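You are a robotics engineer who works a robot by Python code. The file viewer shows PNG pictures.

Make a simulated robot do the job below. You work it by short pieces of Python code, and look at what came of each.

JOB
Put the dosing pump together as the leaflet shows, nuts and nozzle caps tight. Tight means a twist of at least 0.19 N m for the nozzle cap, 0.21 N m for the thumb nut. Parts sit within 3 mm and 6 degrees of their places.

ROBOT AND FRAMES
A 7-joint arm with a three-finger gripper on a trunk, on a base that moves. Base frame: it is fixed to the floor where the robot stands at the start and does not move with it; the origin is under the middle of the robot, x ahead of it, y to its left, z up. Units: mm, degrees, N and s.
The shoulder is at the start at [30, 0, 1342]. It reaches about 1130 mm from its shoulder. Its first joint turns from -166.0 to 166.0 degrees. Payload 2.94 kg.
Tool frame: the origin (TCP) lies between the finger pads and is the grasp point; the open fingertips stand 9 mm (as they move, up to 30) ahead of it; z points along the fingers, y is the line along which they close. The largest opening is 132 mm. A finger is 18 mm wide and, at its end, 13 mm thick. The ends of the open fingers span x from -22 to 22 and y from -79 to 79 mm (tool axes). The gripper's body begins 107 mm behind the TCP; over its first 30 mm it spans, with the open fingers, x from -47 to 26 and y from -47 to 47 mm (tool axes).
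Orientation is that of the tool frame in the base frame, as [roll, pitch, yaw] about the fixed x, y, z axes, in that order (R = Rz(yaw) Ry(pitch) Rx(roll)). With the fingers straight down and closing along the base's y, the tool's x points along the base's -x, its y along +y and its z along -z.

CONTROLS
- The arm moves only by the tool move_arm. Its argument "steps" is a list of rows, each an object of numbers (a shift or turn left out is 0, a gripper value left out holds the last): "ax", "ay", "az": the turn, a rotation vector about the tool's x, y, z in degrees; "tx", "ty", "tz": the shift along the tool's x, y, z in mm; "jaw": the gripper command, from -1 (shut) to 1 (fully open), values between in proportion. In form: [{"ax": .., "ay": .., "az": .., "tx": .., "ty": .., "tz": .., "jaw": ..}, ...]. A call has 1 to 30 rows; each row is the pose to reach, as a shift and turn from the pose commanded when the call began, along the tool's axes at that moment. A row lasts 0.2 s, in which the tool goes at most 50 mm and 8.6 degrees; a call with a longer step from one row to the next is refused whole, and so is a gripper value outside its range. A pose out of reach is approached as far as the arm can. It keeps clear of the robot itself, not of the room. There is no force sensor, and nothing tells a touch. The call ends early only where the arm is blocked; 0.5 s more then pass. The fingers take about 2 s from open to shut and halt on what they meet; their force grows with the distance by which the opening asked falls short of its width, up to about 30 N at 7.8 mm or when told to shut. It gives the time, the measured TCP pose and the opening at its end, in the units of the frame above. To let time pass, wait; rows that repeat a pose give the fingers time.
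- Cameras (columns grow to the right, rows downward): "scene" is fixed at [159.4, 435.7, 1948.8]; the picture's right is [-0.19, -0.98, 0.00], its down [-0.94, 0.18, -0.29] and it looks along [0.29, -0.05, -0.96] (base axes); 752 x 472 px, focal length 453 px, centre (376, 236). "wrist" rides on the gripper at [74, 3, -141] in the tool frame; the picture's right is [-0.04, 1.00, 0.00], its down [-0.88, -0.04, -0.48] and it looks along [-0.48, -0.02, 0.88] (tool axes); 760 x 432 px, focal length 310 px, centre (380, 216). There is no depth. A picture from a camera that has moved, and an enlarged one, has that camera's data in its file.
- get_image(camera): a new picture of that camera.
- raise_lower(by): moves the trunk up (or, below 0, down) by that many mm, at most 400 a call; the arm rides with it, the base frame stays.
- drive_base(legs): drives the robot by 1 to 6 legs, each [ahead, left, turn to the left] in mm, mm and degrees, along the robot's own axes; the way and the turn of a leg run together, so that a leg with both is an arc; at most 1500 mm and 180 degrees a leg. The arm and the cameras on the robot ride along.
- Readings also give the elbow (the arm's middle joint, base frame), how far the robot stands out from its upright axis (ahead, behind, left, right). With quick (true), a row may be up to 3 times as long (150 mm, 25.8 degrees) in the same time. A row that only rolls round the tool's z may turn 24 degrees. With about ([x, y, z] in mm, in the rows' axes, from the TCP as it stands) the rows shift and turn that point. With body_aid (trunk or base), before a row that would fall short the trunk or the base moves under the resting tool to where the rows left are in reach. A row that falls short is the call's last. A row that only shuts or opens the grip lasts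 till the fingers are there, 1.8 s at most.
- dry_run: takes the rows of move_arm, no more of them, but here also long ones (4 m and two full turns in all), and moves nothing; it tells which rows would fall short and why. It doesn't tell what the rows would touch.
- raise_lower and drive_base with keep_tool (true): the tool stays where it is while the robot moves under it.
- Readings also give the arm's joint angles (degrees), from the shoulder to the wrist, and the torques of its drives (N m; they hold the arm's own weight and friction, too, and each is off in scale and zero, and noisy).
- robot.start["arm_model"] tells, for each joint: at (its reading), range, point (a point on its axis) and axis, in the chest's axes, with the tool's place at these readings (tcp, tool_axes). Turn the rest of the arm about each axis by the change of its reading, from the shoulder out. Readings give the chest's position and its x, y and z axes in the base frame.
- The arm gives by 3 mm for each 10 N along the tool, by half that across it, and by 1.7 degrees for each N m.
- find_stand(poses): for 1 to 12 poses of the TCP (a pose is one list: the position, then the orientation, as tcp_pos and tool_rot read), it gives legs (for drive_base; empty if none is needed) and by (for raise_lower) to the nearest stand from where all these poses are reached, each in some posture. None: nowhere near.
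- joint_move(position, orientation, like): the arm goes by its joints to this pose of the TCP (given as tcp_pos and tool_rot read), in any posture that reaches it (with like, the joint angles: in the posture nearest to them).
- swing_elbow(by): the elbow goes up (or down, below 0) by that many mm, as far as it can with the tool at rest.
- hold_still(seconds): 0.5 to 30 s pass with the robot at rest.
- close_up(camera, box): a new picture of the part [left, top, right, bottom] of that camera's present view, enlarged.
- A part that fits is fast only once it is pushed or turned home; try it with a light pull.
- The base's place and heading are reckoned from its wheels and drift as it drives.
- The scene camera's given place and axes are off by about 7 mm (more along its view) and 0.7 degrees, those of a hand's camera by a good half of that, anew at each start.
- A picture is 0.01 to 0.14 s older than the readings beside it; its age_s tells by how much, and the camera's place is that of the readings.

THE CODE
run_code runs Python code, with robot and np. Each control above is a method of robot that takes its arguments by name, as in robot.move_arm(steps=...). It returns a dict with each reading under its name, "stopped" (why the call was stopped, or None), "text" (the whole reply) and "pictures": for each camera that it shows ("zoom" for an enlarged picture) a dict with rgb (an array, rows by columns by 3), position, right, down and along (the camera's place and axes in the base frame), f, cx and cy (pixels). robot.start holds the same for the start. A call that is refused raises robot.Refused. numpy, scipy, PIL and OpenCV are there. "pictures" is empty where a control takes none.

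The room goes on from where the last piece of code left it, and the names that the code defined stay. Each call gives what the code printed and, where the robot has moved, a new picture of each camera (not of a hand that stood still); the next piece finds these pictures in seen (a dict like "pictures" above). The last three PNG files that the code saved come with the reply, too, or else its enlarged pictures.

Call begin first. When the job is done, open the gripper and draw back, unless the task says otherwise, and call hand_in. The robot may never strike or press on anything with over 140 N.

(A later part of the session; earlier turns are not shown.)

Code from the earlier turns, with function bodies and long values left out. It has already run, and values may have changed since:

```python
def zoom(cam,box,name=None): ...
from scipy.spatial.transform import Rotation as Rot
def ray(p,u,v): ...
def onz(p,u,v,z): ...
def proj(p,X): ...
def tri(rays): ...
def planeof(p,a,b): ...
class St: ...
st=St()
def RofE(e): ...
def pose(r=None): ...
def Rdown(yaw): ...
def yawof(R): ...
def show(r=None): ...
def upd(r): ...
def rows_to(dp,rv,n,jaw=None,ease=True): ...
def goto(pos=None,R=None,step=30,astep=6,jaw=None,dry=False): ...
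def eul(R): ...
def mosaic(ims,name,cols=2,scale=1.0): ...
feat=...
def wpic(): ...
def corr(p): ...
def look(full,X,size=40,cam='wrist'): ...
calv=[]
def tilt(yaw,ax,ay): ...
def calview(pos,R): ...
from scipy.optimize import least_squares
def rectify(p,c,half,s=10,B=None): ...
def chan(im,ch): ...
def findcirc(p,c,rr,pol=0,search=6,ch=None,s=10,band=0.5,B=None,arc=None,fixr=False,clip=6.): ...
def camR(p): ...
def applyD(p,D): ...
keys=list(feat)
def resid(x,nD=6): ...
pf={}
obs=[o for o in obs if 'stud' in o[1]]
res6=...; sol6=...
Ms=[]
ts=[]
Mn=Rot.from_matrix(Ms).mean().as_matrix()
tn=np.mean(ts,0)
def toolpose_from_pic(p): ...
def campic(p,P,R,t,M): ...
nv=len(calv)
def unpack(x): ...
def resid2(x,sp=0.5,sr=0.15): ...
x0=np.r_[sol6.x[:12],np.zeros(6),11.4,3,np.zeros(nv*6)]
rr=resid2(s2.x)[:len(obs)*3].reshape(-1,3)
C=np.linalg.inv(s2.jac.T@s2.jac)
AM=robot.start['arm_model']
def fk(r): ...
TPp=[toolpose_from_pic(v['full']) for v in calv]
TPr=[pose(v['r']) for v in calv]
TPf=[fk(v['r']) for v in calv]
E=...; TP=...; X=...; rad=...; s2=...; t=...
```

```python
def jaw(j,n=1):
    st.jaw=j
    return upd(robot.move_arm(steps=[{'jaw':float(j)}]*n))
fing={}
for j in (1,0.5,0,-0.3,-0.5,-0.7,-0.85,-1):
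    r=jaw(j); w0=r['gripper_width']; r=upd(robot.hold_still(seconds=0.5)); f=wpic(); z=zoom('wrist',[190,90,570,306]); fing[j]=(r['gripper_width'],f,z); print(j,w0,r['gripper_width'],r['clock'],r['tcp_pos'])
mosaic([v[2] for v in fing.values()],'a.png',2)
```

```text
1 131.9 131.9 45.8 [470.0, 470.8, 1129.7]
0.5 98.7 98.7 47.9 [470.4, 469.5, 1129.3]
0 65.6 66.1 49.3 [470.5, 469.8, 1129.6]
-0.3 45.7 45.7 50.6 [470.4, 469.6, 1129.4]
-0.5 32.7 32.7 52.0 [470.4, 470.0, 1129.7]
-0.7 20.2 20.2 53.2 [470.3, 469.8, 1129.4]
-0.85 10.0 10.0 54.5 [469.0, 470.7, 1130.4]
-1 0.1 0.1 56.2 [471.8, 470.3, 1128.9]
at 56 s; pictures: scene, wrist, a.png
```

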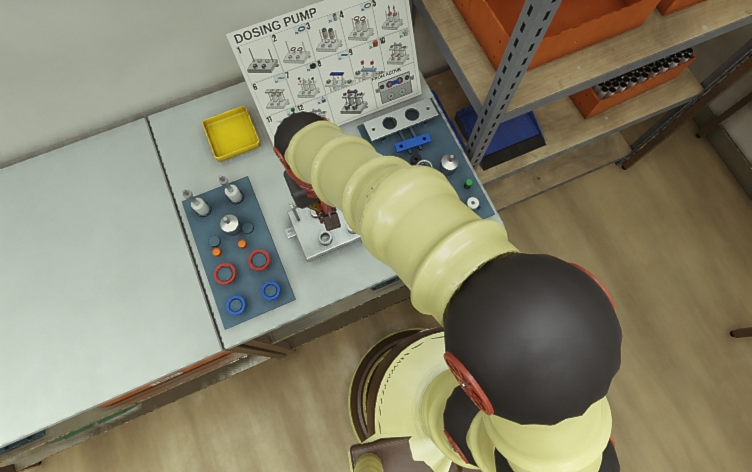

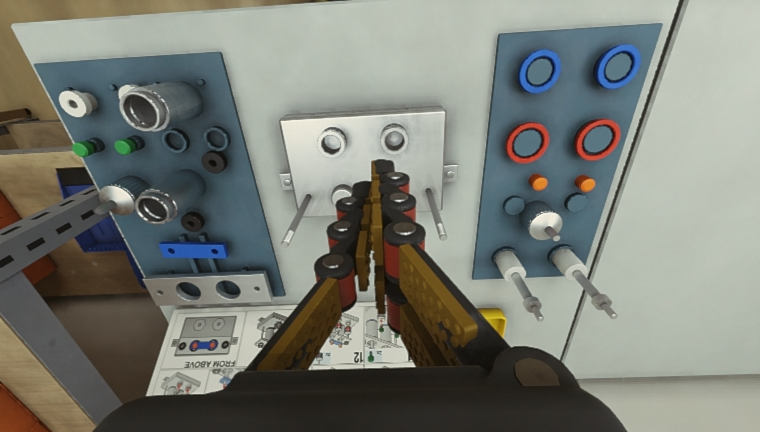

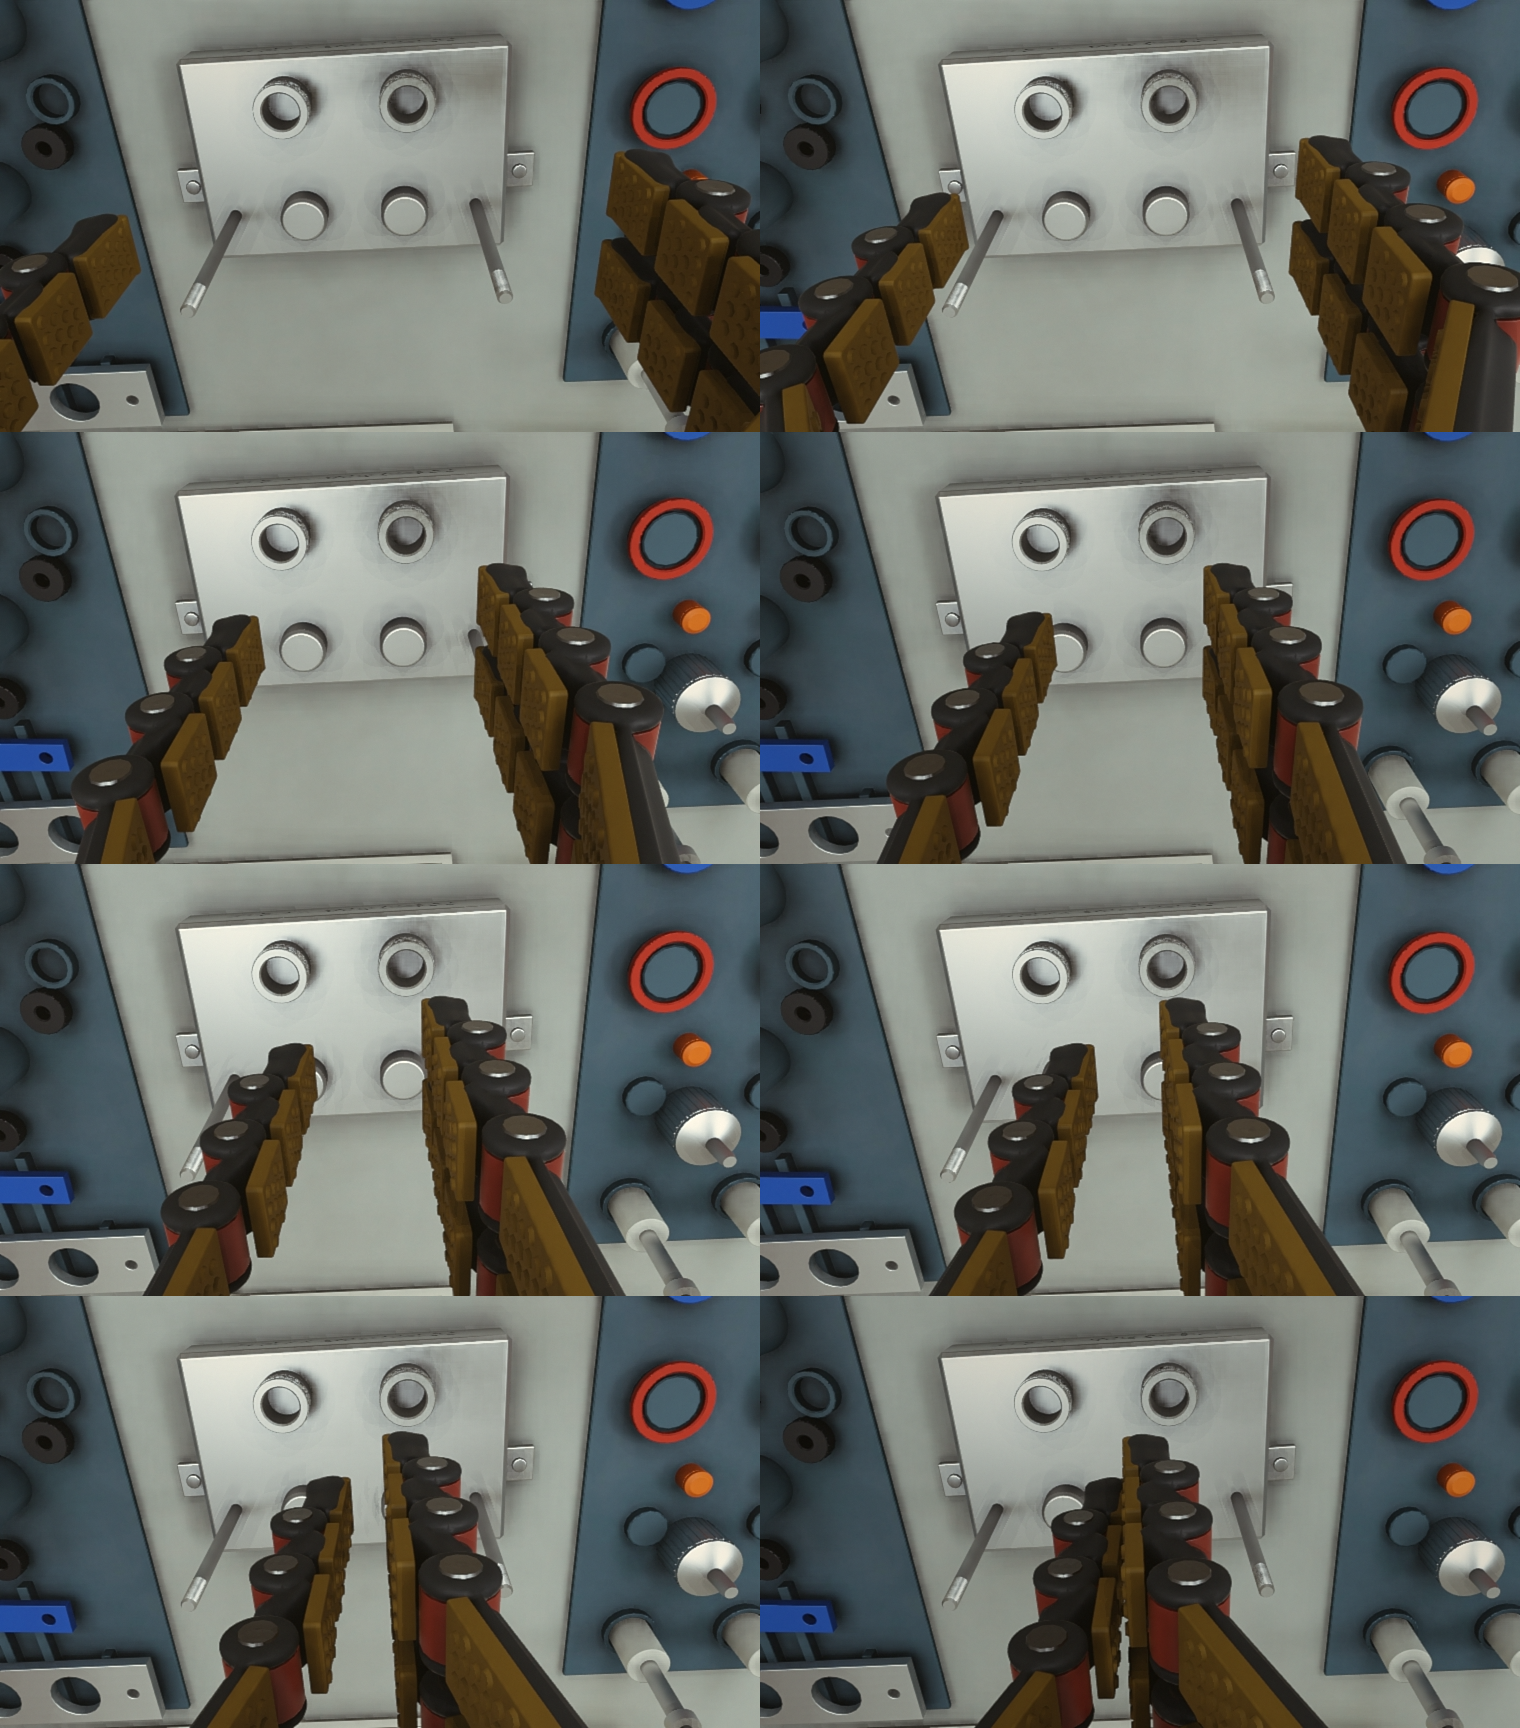

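```python
TP=[((a[0]+b[0])/2,Rot.from_matrix([a[1],b[1]]).mean().as_matrix()) for a,b in zip(TPp,TPr)]
s2=least_squares(lambda x:resid2(x,0.6,0.13),x0); X,tC,MC,rad,E=unpack(s2.x); print(X,tC,s2.x[15:18],E.std(0))
def toolcam(p): return campic(p,np.zeros(3),np.eye(3),tC,MC)
def onplane(p,u,v,axis,val):
    o,d=ray(p,u,v); return o+d*(val-o[axis])/d[axis]
for j,a,b in [(1,(615,153),(130,216)),(0.5,(540,139),(200,196)),(0,(478,134),(258,185)),(-0.3,(444,134),(291,182)),(-0.5,(423,134),(312,183)),(-0.7,(400,135),(333,183)),(-0.85,(383,138),(350,183))]:
    q=toolcam(fing[j][2]); print(j,fing[j][0]/2,onplane(q,*a,0,22),onplane(q,*b,0,9))
jaw(-0.5); a=zoom('wrist',[310,145,436,217]); b=zoom('wrist',[310,200,436,272])
jaw(1); c=zoom('wrist',[450,155,576,227]); d=zoom('wrist',[170,185,296,257]); e=zoom('wrist',[450,205,576,277])
FZ=(a,b,c,d,e)
mosaic([a,b,c,d,e],'a.png',2)
```

```text
[[ 496.84  420.56  933.31]
 [ 480.8   490.28  933.33]
 [ 576.02  395.86 1024.52]
 [ 541.26  546.97 1024.59]] [  77.67    6.78 -148.58] [ 0.11  0.28 -0.22] [0.79 0.51 0.77 0.1  0.06 0.14]
1 65.95 [22.   65.48  6.01] [  9.   -64.79   5.81]
0.5 49.35 [22.   49.12 19.69] [  9.   -48.74  18.36]
0 33.05 [22.   32.7  26.32] [  9.  -33.   25.4]
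-0.3 22.85 [22.   22.95 27.51] [  9.   -23.23  26.89]
-0.5 16.35 [22.   16.87 28.26] [  9.   -16.71  25.46]
-0.7 10.1 [22.   10.11 28.12] [  9.   -10.34  24.85]
-0.85 5.0 [22.    5.11 25.87] [ 9.   -5.22 24.36]
at 59 s; pictures: scene, wrist, a.png
```

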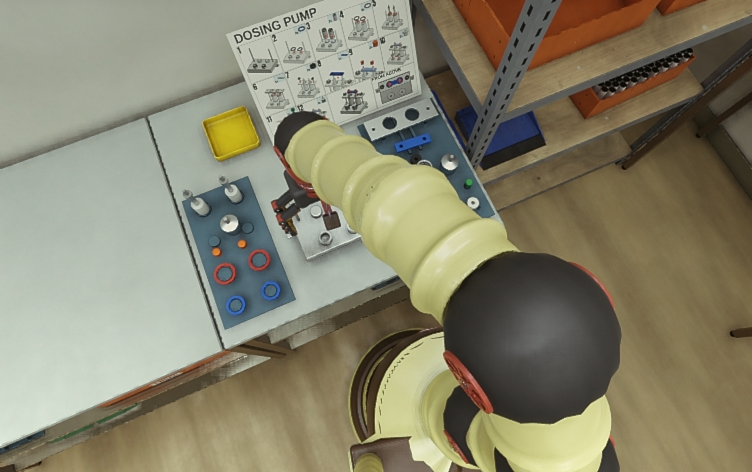

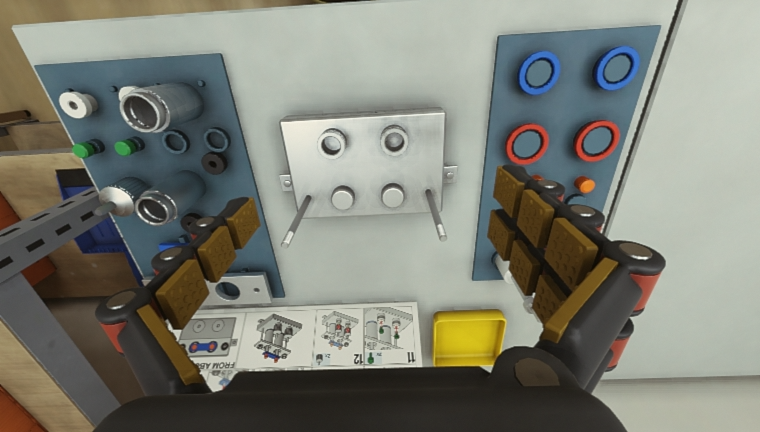

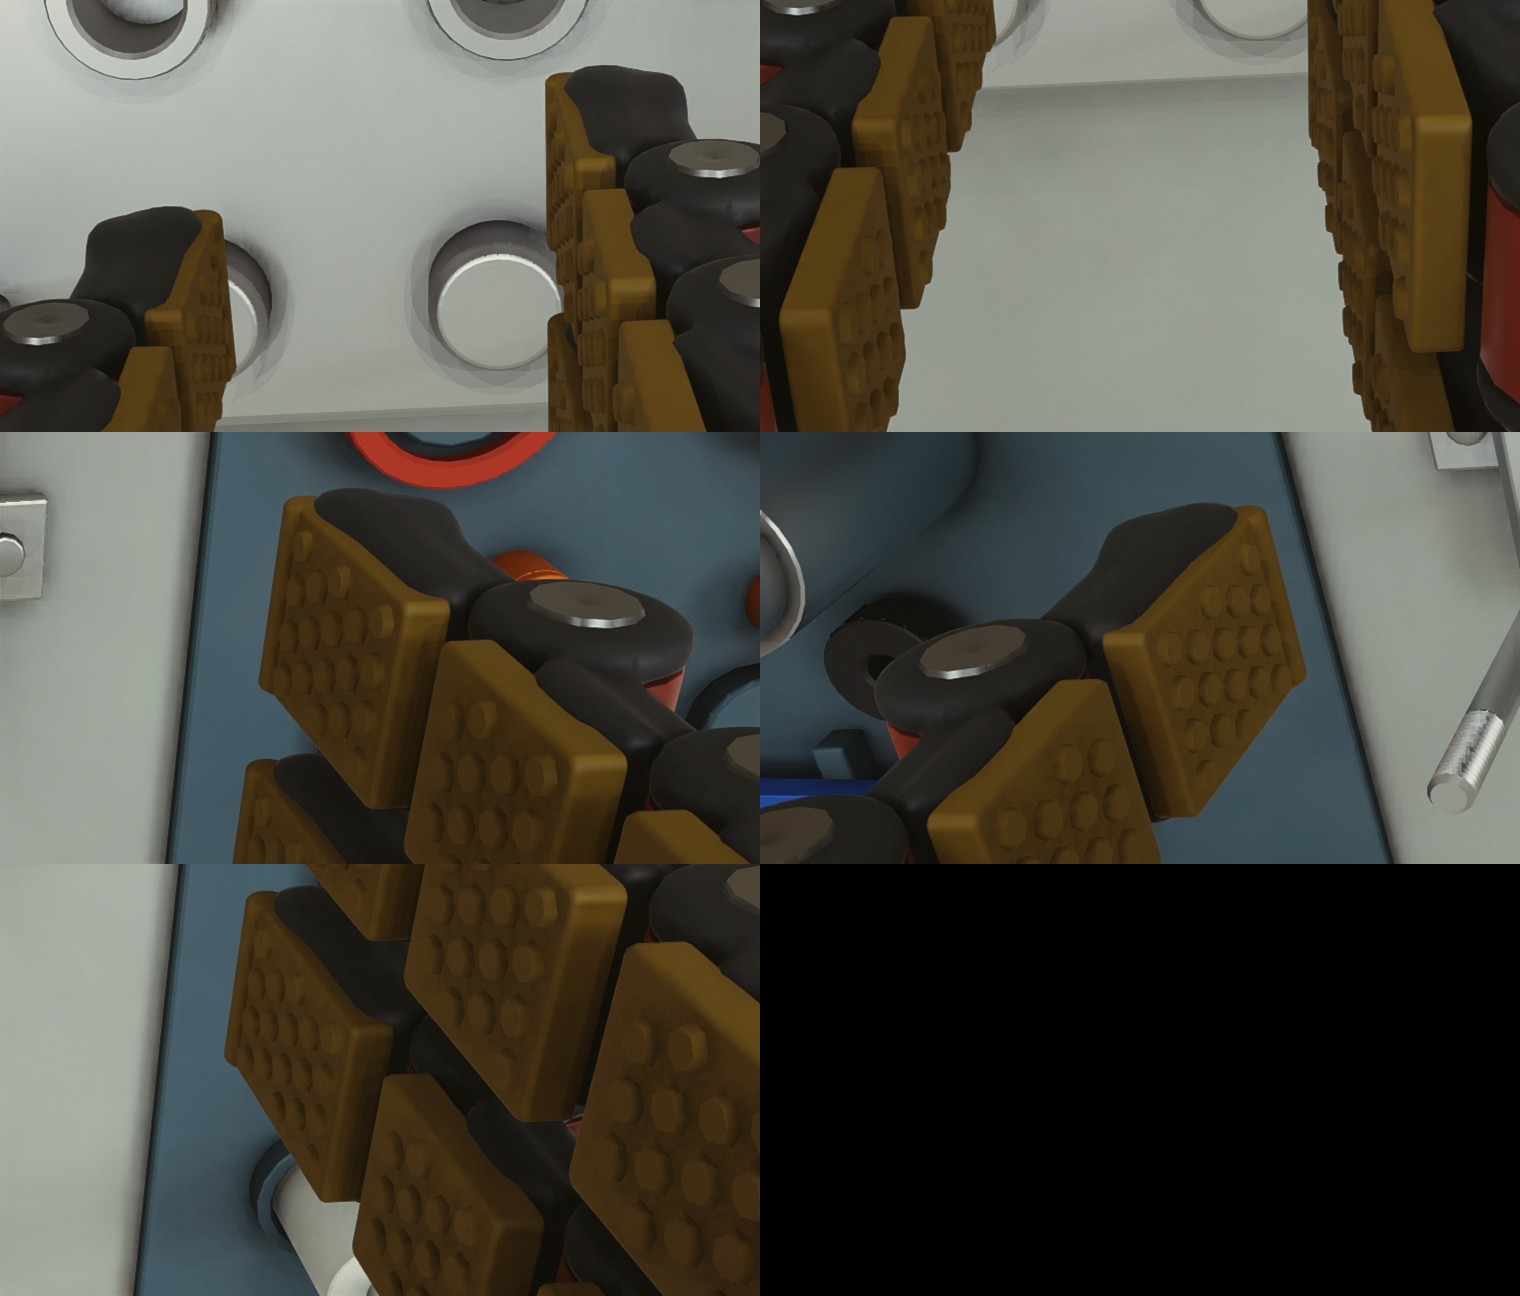

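```python
for im,pts,y in [(c,[(287,66),(259,258),(405,173),(372,374),(440,218),(405,405)],66),(e,[(249,29),(225,194),(356,160),(322,337)],66),(d,[(503,75),(546,248),(378,208),(435,384)],-66)]:
    for uv in pts: print(onplane(toolcam(im),*uv,1,y))
def tipz(w): return 30-(70-np.sqrt(4900-(w/2-16)**2))
# world model of the base
mp=(X[0]+X[1])/2; ms=(X[2]+X[3])/2; ey=(X[1]-X[0])+(X[3]-X[2]); PSI=np.degrees(np.arctan2(-ey[0],ey[1])); print(PSI,np.linalg.norm(X[1]-X[0]),np.linalg.norm(X[3]-X[2]),Rot.from_euler('z',-PSI,degrees=True).apply(ms-mp))
```

```text
[21.75 66.    7.47]
[ 3.26 66.    7.47]
[ 22.43  66.   -18.84]
[  5.66  66.   -19.46]
[ 21.73  66.   -25.62]
[  6.43  66.   -25.83]
[-4.04 66.    7.39]
[-22.3   66.     7.37]
[ -2.27  66.   -19.42]
[-20.1   66.   -19.12]
[  8.9  -66.     6.78]
[ -9.34 -66.     6.58]
[  9.68 -66.   -19.99]
[ -7.46 -66.   -19.37]
12.955008642681499 71.53703100986334 155.06351956646353 [71.63 -0.07 91.23]
at 59 s; pictures: none, as the robot has not moved
```

```python
PSI=12.96; RB=Rot.from_euler('z',PSI,degrees=True).as_matrix(); OB=np.r_[((mp+ms)/2)[:2],0]
def Bw(u,v,z): return OB+RB@np.array([u,v,z],float)
def Wb(X): return RB.T@(np.asarray(X)-OB)
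ZP=932.5
LM={'portR':dict(c=Bw(-36,-36,ZP),r=11.52,pol=1),'portL':dict(c=Bw(-36,36,ZP),r=11.52,pol=1),
    'studR':dict(c=Bw(36,-78,ZP+91.8),r=2.99,pol=-1),'studL':dict(c=Bw(36,78,ZP+91.8),r=2.99,pol=-1)}
class View:
    def __init__(s):
        s.full=wpic(); s.r={k:v for k,v in st.r.items() if k!='pictures'}
        a=toolpose_from_pic(s.full); b=pose()
        s.P0=(a[0]+b[0])/2+st.bias; s.R0=Rot.from_matrix([a[1],b[1]]).mean().as_matrix(); s.P,s.R=s.P0.copy(),s.R0.copy(); s.zs=[]; s.obs=[]; s.w=st.r['gripper_width']
    def cam(s,p=None): return campic(s.full if p is None else p,s.P,s.R,tC,MC)
    def z(s,X,size=30,reuse=True):
        q=s.cam(); d=(np.asarray(X)-q['position'])@q['along']
        if d<20: return None
        u,v=proj(q,X)
        if not(0<u<760 and 0<v<432): return None
        h=min(432,max(72,size*310/d)); w=h*760/432
        if reuse:
            for p in s.zs:
                uu,vv=proj(s.cam(p),X); m=size/2*p['f']/d
                if p['f']>0.7*310*432/h and m<uu<760-m and m<vv<432-m: return s.cam(p)
        l=np.clip(u-w/2,0,760-w);t=np.clip(v-h/2,0,432-h)
        p=zoom('wrist',[round(l),round(t),round(l+w),round(t+h)]); s.zs.append(p); return s.cam(p)
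    def circ(s,c,r,pol=0,search=3,**kw):
        rm=r if np.isscalar(r) else r[1]
        p=s.z(c,2*rm*1.15+2*search+2)
        if p is None: return None
        return findcirc(p,c,r,pol,search,**kw)
    def solve(s,sp=0.8,sr=0.14):
        def f(e):
            P=s.P0+e[:3];R=Rot.from_rotvec(e[3:],degrees=True).as_matrix()@s.R0; out=[]
            for L,o in s.obs:
                q=campic(o['p'],P,R,tC,MC); d=(L['c']-q['position'])@q['along']; sg=L.get('s',0.04)
                out+=list((proj(q,L['c'])-o['uv'])*d/q['f']/sg)
                d0=(o['c']-o['p']['position'])@o['p']['along']; out.append((o['r']*d/d0-L['r'])/(sg))
            return np.r_[out,e[:3]/sp,e[3:]/sr]
        so=least_squares(f,np.zeros(6),loss='soft_l1',f_scale=3); e=so.x; s.e=e; s.res=f(e)[:-6]
        s.P=s.P0+e[:3];s.R=Rot.from_rotvec(e[3:],degrees=True).as_matrix()@s.R0
    def fix(s,names=None,verbose=False,mininl=0.6,search=3.5):
        s.used=[]
        for k in names or list(LM):
            L=LM[k]; o=s.circ(L['c'],L['r'],L['pol'],search if len(s.obs)<2 else 2,band=L.get('band',0.3),ch=L.get('ch'))
            if o and o['inl']>mininl and o['score']>0.45 and abs(o['r']-L['r'])<0.25: s.obs.append((L,o)); s.used.append(k); s.solve()
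            elif verbose: print('  miss',k,o and (round(o['r'],2),round(o['score'],2),round(o['inl'],2)))
        if verbose and s.obs: print('  fix',s.used,'e',s.e,'maxres %.1f'%np.abs(s.res).max())
        return s
    def txt(s): return 'B %s yaw %.2f tilt %s'%(Wb(s.P),yawof(s.R)-PSI,np.round(np.degrees(RB.T@s.R[:,2])[:2],2))
st.bias=np.zeros(3)
def rel(d=(0,0,0),rv=(0,0,0),n=None,step=15,jaw=None,about=None):
    """shift d and turn rv (deg) given in pump axes, relative to the commanded pose"""
    R0=pose()[1]; dp=R0.T@RB@np.array(d,float); r=R0.T@RB@np.array(rv,float)
    n=n or int(max(1,np.ceil(np.linalg.norm(dp)/step),np.ceil(np.linalg.norm(r)/6)))
    kw={} if about is None else {'about':[float(a) for a in about]}
    if jaw is not None: st.jaw=jaw
    return upd(robot.move_arm(steps=rows_to(dp,r,n,jaw),**kw))
goto(Bw(10,0,1075),PSI)
prev=None
for d in [(0,0,0),(1,0,0),(1,0,0),(1,0,0),(-1,0,0),(-1,0,0),(-1,0,0),(0,1,0),(0,1,0),(0,1,0),(0,-1,0),(0,-1,0),(0,-1,0),(0,0,-1),(0,0,-1),(0,0,-10),(0,0,1),(0,0,1),(0,0,10)]:
    rel(d); v=View().fix(); 
    print(d,v.txt(),'d',None if prev is None else Wb(v.P)-Wb(prev.P),'e',v.e,len(v.obs),st.r['joint angles']); prev=v
```

```text
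(0, 0, 0) B [   8.81    1.45 1079.85] yaw 0.06 tilt [0.19 0.  ] d None e [-0.04 -0.38  0.64  0.05  0.01 -0.05] 4 [-21.3, 4.3, 31.4, 99.5, 0.0, 44.3, 8.2]
(1, 0, 0) B [   9.32    1.38 1079.46] yaw 0.06 tilt [ 0.2 -0. ] d [ 0.51 -0.07 -0.39] e [-0.66 -0.83  0.84 -0.02  0.03 -0.02] 4 [-21.2, 4.5, 31.4, 99.4, 0.0, 44.3, 8.1]
(1, 0, 0) B [   9.89    2.02 1079.27] yaw 0.06 tilt [0.21 0.01] d [ 0.58  0.64 -0.19] e [-1.35 -0.88  1.35  0.03 -0.02 -0.02] 4 [-21.4, 4.6, 31.4, 99.3, 0.0, 44.2, 8.3]
(1, 0, 0) B [  10.3     2.18 1078.76] yaw 0.07 tilt [ 0.2 -0. ] d [ 0.41  0.17 -0.51] e [-1.32  0.23  1.42  0.02  0.01 -0.  ] 4 [-21.2, 4.7, 31.4, 99.2, 0.0, 44.3, 8.1]
(-1, 0, 0) B [  10.89    1.74 1078.58] yaw 0.05 tilt [0.2  0.01] d [ 0.59 -0.44 -0.17] e [-0.01  0.08  1.78  0.05 -0.01 -0.02] 4 [-21.3, 4.7, 31.4, 99.2, 0.0, 44.2, 8.2]
(-1, 0, 0) B [  10.34    1.76 1078.28] yaw 0.06 tilt [ 0.2 -0. ] d [-0.55  0.02 -0.31] e [ 0.76  0.04  0.24  0.02  0.01 -0.04] 4 [-21.3, 4.5, 31.5, 99.4, 0.0, 44.1, 8.2]
(-1, 0, 0) B [   8.22    1.45 1078.71] yaw 0.05 tilt [ 0.21 -0.01] d [-2.12 -0.31  0.43] e [ 0.46 -0.32  0.52  0.01  0.04 -0.02] 4 [-21.3, 4.3, 31.5, 99.6, 0.0, 44.1, 8.2]
(0, 1, 0) B [   8.16    1.45 1078.75] yaw 0.05 tilt [ 0.21 -0.  ] d [-0.06  0.    0.04] e [-0.02 -0.52  0.77  0.02  0.03 -0.02] 4 [-21.3, 4.4, 31.5, 99.6, 0.0, 44.1, 8.2]
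(0, 1, 0) B [   8.89    2.94 1078.88] yaw 0.06 tilt [ 0.2  -0.02] d [0.72 1.49 0.13] e [ 0.65 -0.37  1.71  0.02 -0.05 -0.02] 4 [-21.5, 4.4, 31.5, 99.6, 0.0, 44.1, 8.4]
(0, 1, 0) B [   8.01    3.76 1077.6 ] yaw 0.07 tilt [0.19 0.01] d [-0.88  0.82 -1.28] e [-0.86 -0.96  0.2  -0.04  0.02 -0.  ] 4 [-21.5, 4.4, 31.6, 99.6, 0.0, 44.0, 8.5]
(0, -1, 0) B [   8.3     3.47 1078.16] yaw 0.07 tilt [0.21 0.01] d [ 0.29 -0.28  0.56] e [-0.44 -0.15 -0.32 -0.02 -0.01 -0.01] 4 [-21.4, 4.5, 31.5, 99.5, 0.0, 44.1, 8.3]
(0, -1, 0) B [   8.63    2.94 1078.33] yaw 0.05 tilt [0.2  0.01] d [ 0.33 -0.53  0.17] e [ 0.   -0.63 -0.05 -0.01 -0.   -0.03] 4 [-21.4, 4.5, 31.5, 99.5, 0.0, 44.1, 8.4]
(0, -1, 0) B [   8.39    2.76 1078.44] yaw 0.06 tilt [ 0.2 -0. ] d [-0.24 -0.18  0.11] e [ 0.27  0.73  0.1   0.03  0.05 -0.02] 4 [-21.4, 4.4, 31.5, 99.6, 0.0, 44.1, 8.3]
(0, 0, -1) B [   7.75    1.73 1077.78] yaw 0.06 tilt [0.18 0.01] d [-0.64 -1.03 -0.66] e [ 0.38 -1.73  0.96 -0.03  0.01 -0.04] 4 [-21.4, 4.4, 31.6, 99.6, 0.0, 44.0, 8.3]
(0, 0, -1) B [   8.5     1.86 1077.72] yaw 0.06 tilt [ 0.2  -0.01] d [ 0.76  0.14 -0.06] e [-0.23  0.    0.92 -0.02 -0.02 -0.05] 4 [-21.3, 4.5, 31.5, 99.5, 0.0, 44.1, 8.2]
(0, 0, -10) B [   8.99    0.88 1066.36] yaw 0.06 tilt [0.12 0.02] d [  0.48  -0.99 -11.37] e [-0.67 -1.18  0.54 -0.02  0.1   0.  ] 4 [-21.2, 5.1, 32.2, 99.6, 0.0, 42.8, 8.1]
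(0, 0, 1) B [   8.1     0.94 1067.21] yaw 0.05 tilt [ 0.22 -0.01] d [-0.89  0.06  0.85] e [-1.39 -1.32  1.22 -0.03  0.02 -0.02] 4 [-21.2, 5.1, 32.2, 99.5, 0.0, 42.8, 8.1]
(0, 0, 1) B [   8.49    1.31 1068.68] yaw 0.05 tilt [ 0.2  -0.01] d [0.39 0.37 1.47] e [ 0.15 -0.31  0.38  0.03 -0.02 -0.02] 4 [-21.3, 5.0, 32.0, 99.5, 0.0, 43.0, 8.2]
(0, 0, 10) B [   8.78    1.09 1079.44] yaw 0.07 tilt [0.23 0.02] d [ 0.3  -0.22 10.76] e [-1.19 -0.45  1.58  0.01 -0.01 -0.05] 4 [-21.2, 4.5, 31.5, 99.4, 0.0, 44.2, 8.1]
at 72 s; pictures: scene, wrist, 302_zoom.png, 303_zoom.png, 304_zoom.png
```

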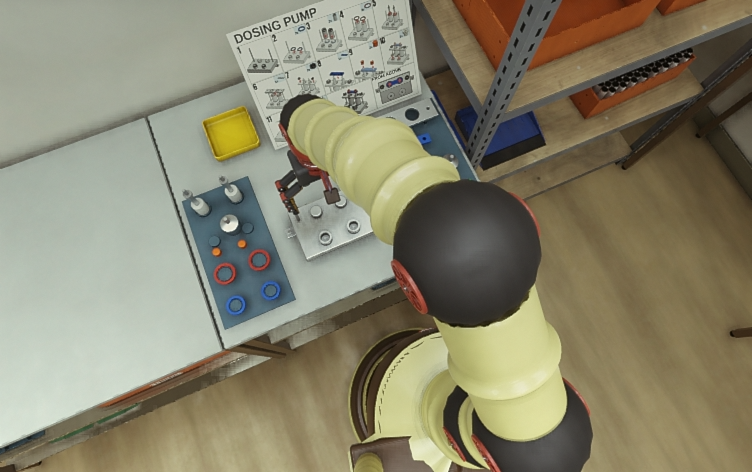

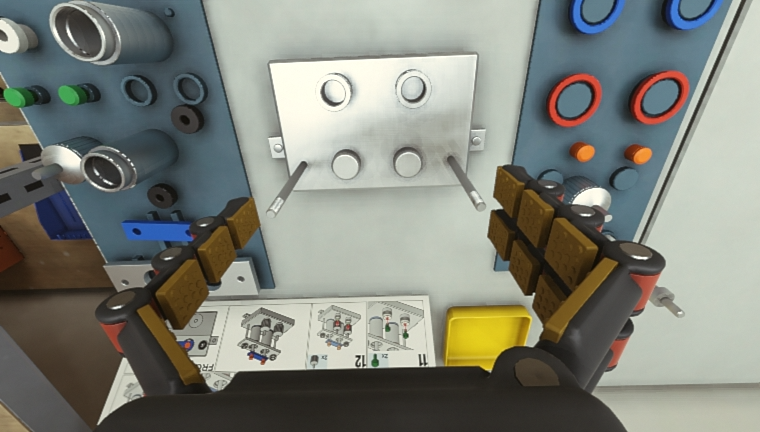

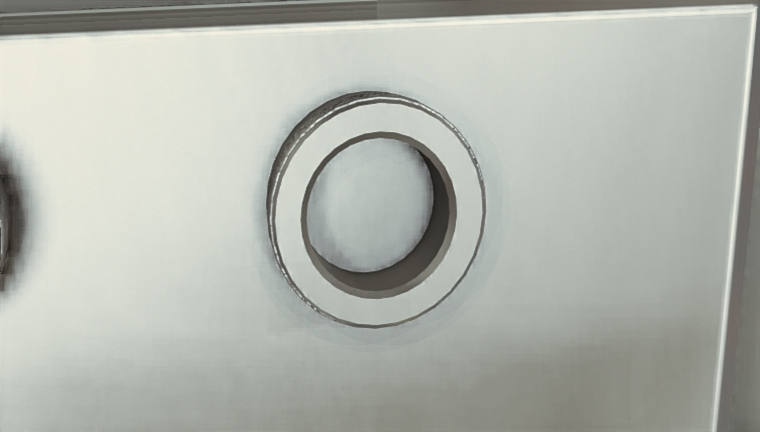

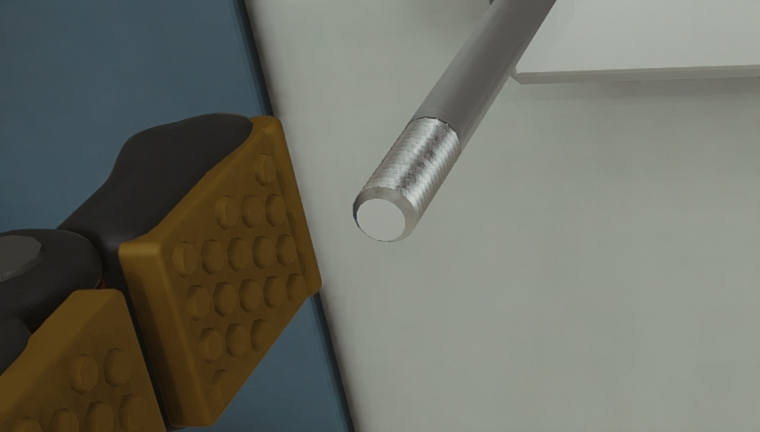

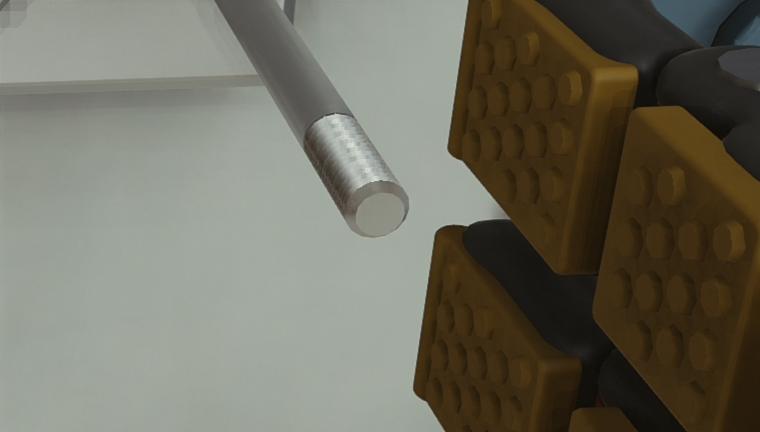

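```python
st.cP=v.P.copy(); st.cR=v.R.copy(); st.vp=0.25; st.vr=0.01
def kal(P,R,mp_,mr_):
    k=st.vp/(st.vp+mp_); st.cP=st.cP+k*(P-st.cP); st.vp*=1-k
    k=st.vr/(st.vr+mr_); st.cR=Rot.from_rotvec(k*Rot.from_matrix(R@st.cR.T).as_rotvec()).as_matrix()@st.cR; st.vr*=1-k
def resync():
    P,R=pose(); st.cP=P+st.bias; st.cR=R; st.vp=0.6; st.vr=0.03
def Ry(y): return Rdown(PSI+y)
def send(path,jaw=None,free=True,**kw):
    """path: list of (P,R) world poses, one per row"""
    rows=[]
    for i,(P,R) in enumerate(path):
        dp=st.cR.T@(P-st.cP); rv=Rot.from_matrix(st.cR.T@R).as_rotvec(degrees=True)
        row=dict(zip(('tx','ty','tz','ax','ay','az'),map(float,np.r_[dp,rv])))
        if jaw is not None: row['jaw']=float(jaw if np.isscalar(jaw) else jaw[i])
        rows.append(row)
    r=upd(robot.move_arm(steps=rows,**kw))
    if jaw is not None: st.jaw=rows[-1]['jaw']
    P,R=path[-1]; dist=np.linalg.norm(P-st.cP); ang=np.degrees(Rot.from_matrix(R@st.cR.T).magnitude())
    st.cP,st.cR=np.array(P,float),R; st.vp+=(0.007*dist)**2+(0.006*ang)**2+0.003; st.vr+=(0.0004*dist)**2+(0.002*ang)**2
    if r['stopped']: resync()
    elif free:
        P,R=pose(); kal(P+st.bias,R,0.7,0.03)
    return r
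def mv(B=None,yaw=None,step=25,astep=6,jaw=None,free=True,R=None,W=None):
    P=np.array(W,float) if W is not None else (st.cP if B is None else Bw(*B))
    if R is None: R=st.cR if yaw is None else Ry(yaw)
    P0,R0=st.cP.copy(),st.cR.copy(); rv=Rot.from_matrix(R0.T@R).as_rotvec(degrees=True)
    n=int(max(1,np.ceil(np.linalg.norm(P-P0)/step),np.ceil(np.linalg.norm(rv)/astep)))
    ss=np.arange(1,n+1)/n
    if n>=4: ss=0.5*ss+0.25*(1-np.cos(np.pi*ss))
    path=[(P0+(P-P0)*s,R0@Rot.from_rotvec(rv*s,degrees=True).as_matrix()) for s in ss]
    for i in range(0,n,28):
        r=send(path[i:i+28],jaw,free and i+28>=n)
        if r['stopped']: break
    return r
def cB(): return Wb(st.cP)
def rB(): return Wb(pose()[0]+st.bias)
def cyaw(): return (yawof(st.cR)-PSI+180)%360-180
def sh():
    P,R=pose(); print('cmd',cB(),'%.1f'%cyaw(),'read-cmd',rB()-cB(),'rot',RB.T@Rot.from_matrix(R@st.cR.T).as_rotvec(degrees=True),'w',st.r['gripper_width'],'J7',st.r['joint angles'][6],'tq',st.r['joint torques'])
def W2J(w): return float(np.clip(w/66-1,-1,1))
mv((0,150,1100),0); sh(); V1=View().fix(verbose=True); print(V1.txt())
```

```text
cmd [   0.57  149.8  1099.21] 0.0 read-cmd [ 0.29 -0.1  -0.41] rot [-0.07 -0.14  0.1 ] w 131.6 J7 24.3 tq [-0.56, -32.45, -21.87, -15.85, -0.02, -0.11, -0.21]
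  miss studR (np.float64(3.36), np.float64(0.23), np.float64(0.33))
  fix ['portR', 'portL', 'studL'] e [-0.05  0.65  1.1  -0.12 -0.01  0.  ] maxres 0.8
B [   0.74  150.9  1099.88] yaw 0.07 tilt [ 0.22 -0.23]
at 73 s; pictures: scene, wrist, 309_zoom.png, 310_zoom.png, 311_zoom.png
```

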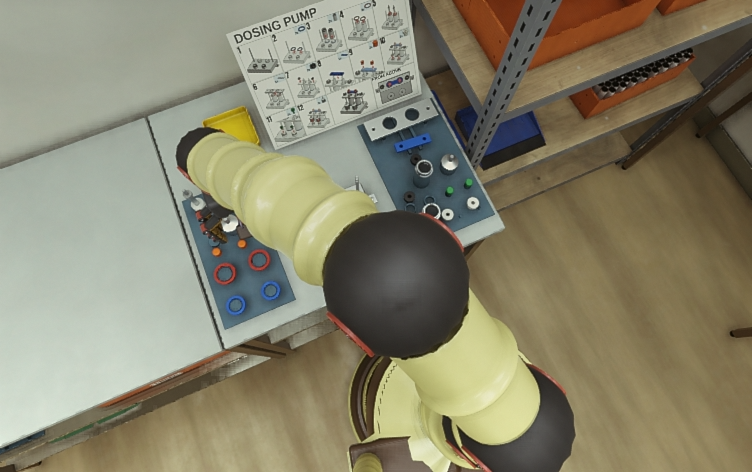

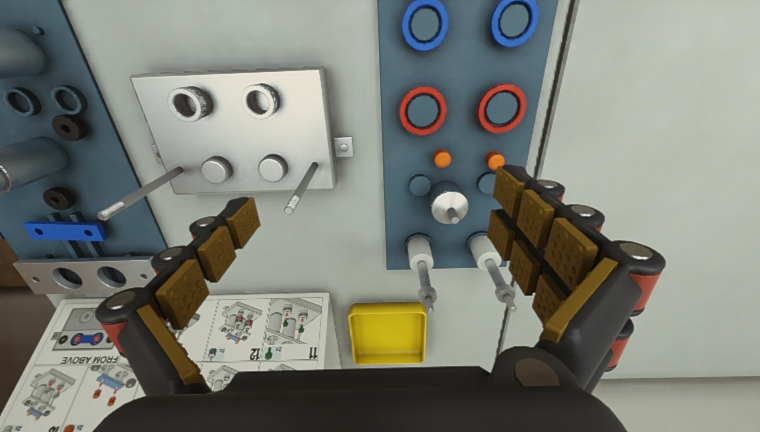

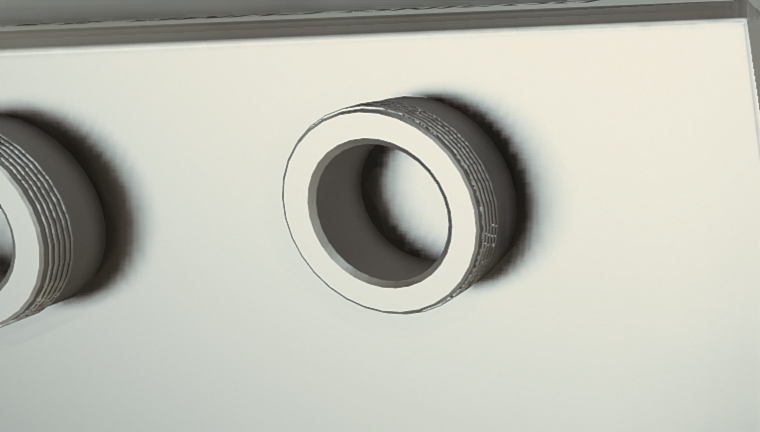

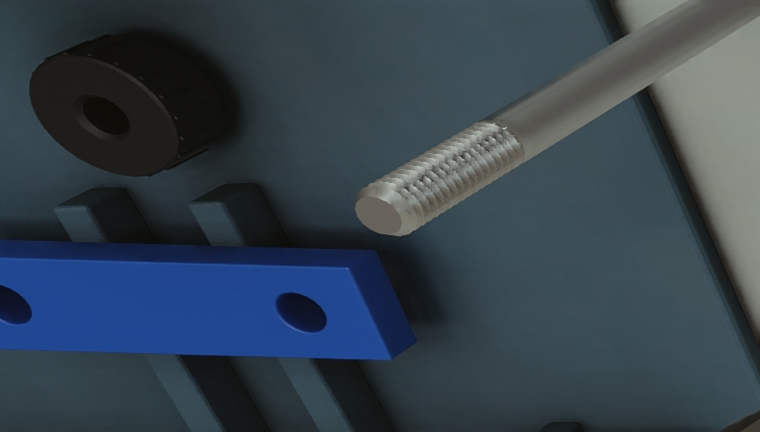

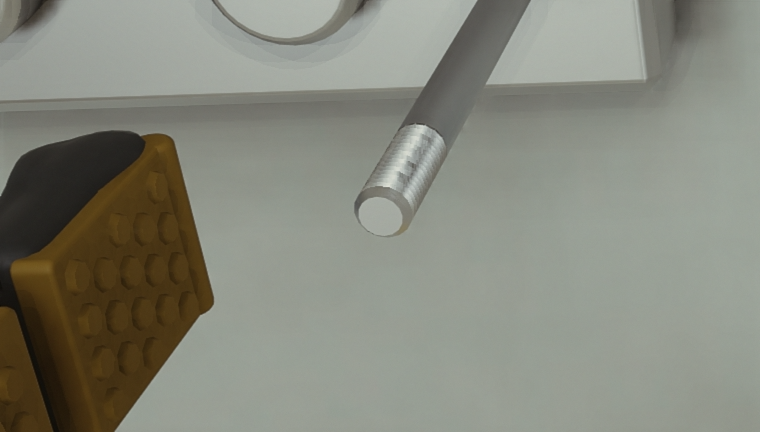

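```python
Pc,Rc=toolpose_from_pic(fing[-1][1]); Fq=campic(fing[-1][1],Pc,Rc,tC,MC); Vq=V1.cam()
rough={}
for k,a,b in [('blue1',(425,24),(540,71)),('blue2',(514,22),(617,66)),('red1',(423,111),(527,143)),('red2',(502,109),(597,140)),('or1',(443,160),(540,183)),('or2',(496,161),(587,184)),('cap1',(453,219),(555,237)),('pis1',(431,309),(539,317)),('pis2',(511,308),(613,315)),('matc',(387,269),(473,278))]:
    Xr,e=tri([ray(Vq,*a),ray(Fq,*b)]); rough[k]=Xr; print(k,Wb(Xr),e)
def shoot(V,items):
    out={}
    for k,(X,size) in items.items(): out[k]=V.z(X,size,reuse=False)
    return out
itemsL={k:(rough[k],60) for k in('blue1','blue2','red1','red2')}
itemsL.update({'or1':(rough['or1'],35),'or2':(rough['or2'],35),'cap1':(rough['cap1']-[0,0,25],70),'pis1':(rough['pis1']-[0,0,60],110),'pis2':(rough['pis2']-[0,0,60],110),'pis1t':(rough['pis1'],30),'pis2t':(rough['pis2'],30)})
Z1=shoot(V1,itemsL)
mosaic([p for p in Z1.values() if p],'a.png',3,0.66)
```

```text
blue1 [-97.5  200.13 900.38] [0.8268197505469495, 0.8268197505469151]
blue2 [-96.82 287.53 893.17] [1.433160986418813, 1.4331609864186639]
red1 [-16.98 200.55 898.28] [0.4892087065427797, 0.48920870654287546]
red2 [-15.77 286.06 897.07] [0.5528208300017797, 0.552820830001862]
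or1 [ 37.18 225.05 900.91] [1.3065765957107203, 1.3065765957108006]
or2 [ 41.03 286.15 901.28] [0.7413067972384183, 0.7413067972384829]
cap1 [ 86.49 229.3  954.16] [0.7626190855383553, 0.7626190855381398]
pis1 [ 164.52  201.23 1007.45] [0.38452756778968233, 0.38452756779000574]
pis2 [ 155.9   279.75 1016.67] [0.7498926742217121, 0.7498926742215429]
matc [201.79 155.77 889.31] [1.295694181048599, 1.295694181048165]
at 73 s; pictures: a.png
```

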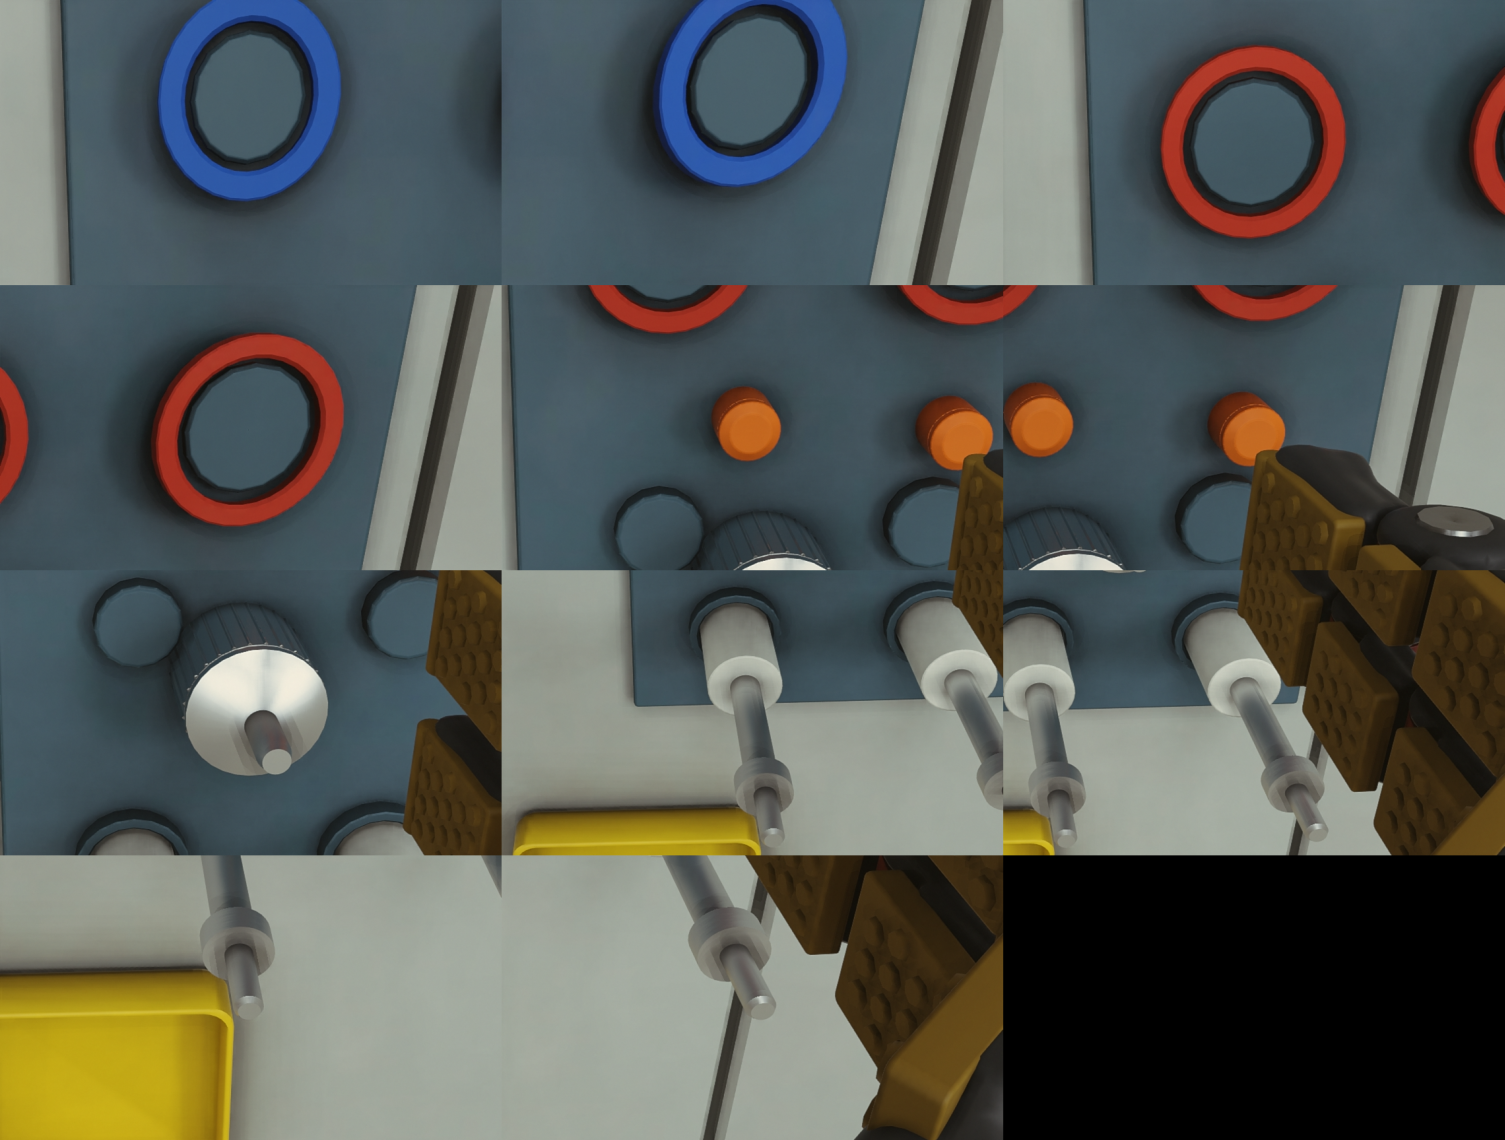

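```python
def Vfix(names=None,verbose=True,upd_=True):
    V=View().fix(names,verbose=verbose)
    if upd_ and len(V.obs)>=2: kal(V.P,V.R,0.3,0.005 if len(V.obs)>2 else 0.02)
    return V
mv((-70,235,1075),0); V2=Vfix(); Z2=shoot(V2,itemsL)
mv((20,110,1075),90); V3=Vfix(); Z3=shoot(V3,itemsL)
mv((110,245,1085),0); V4=Vfix(); Z4=shoot(V4,itemsL)
for Z,n in ((Z2,'a.png'),(Z3,'b.png'),(Z4,'c.png')): mosaic([p for p in Z.values() if p],n,3,0.66)
```

```text
miss portR (np.float64(11.2), np.float64(0.34), np.float64(0.31))
  miss studR (np.float64(3.15), np.float64(0.43), np.float64(0.38))
  miss studL (np.float64(2.86), np.float64(0.1), np.float64(0.36))
  fix ['portL'] e [-0.42 -0.3   0.2  -0.04  0.02 -0.05] maxres 0.4
  miss portR None
  miss studR None
  fix ['portL', 'studL'] e [ 0.57 -0.22  0.5  -0.02 -0.    0.  ] maxres 0.7
  miss portR None
  miss portL None
  miss studR None
  fix ['studL'] e [ 0.47 -0.36  0.47 -0.06 -0.01  0.05] maxres 0.4
at 82 s; pictures: scene, wrist, a.png, b.png, c.png
```

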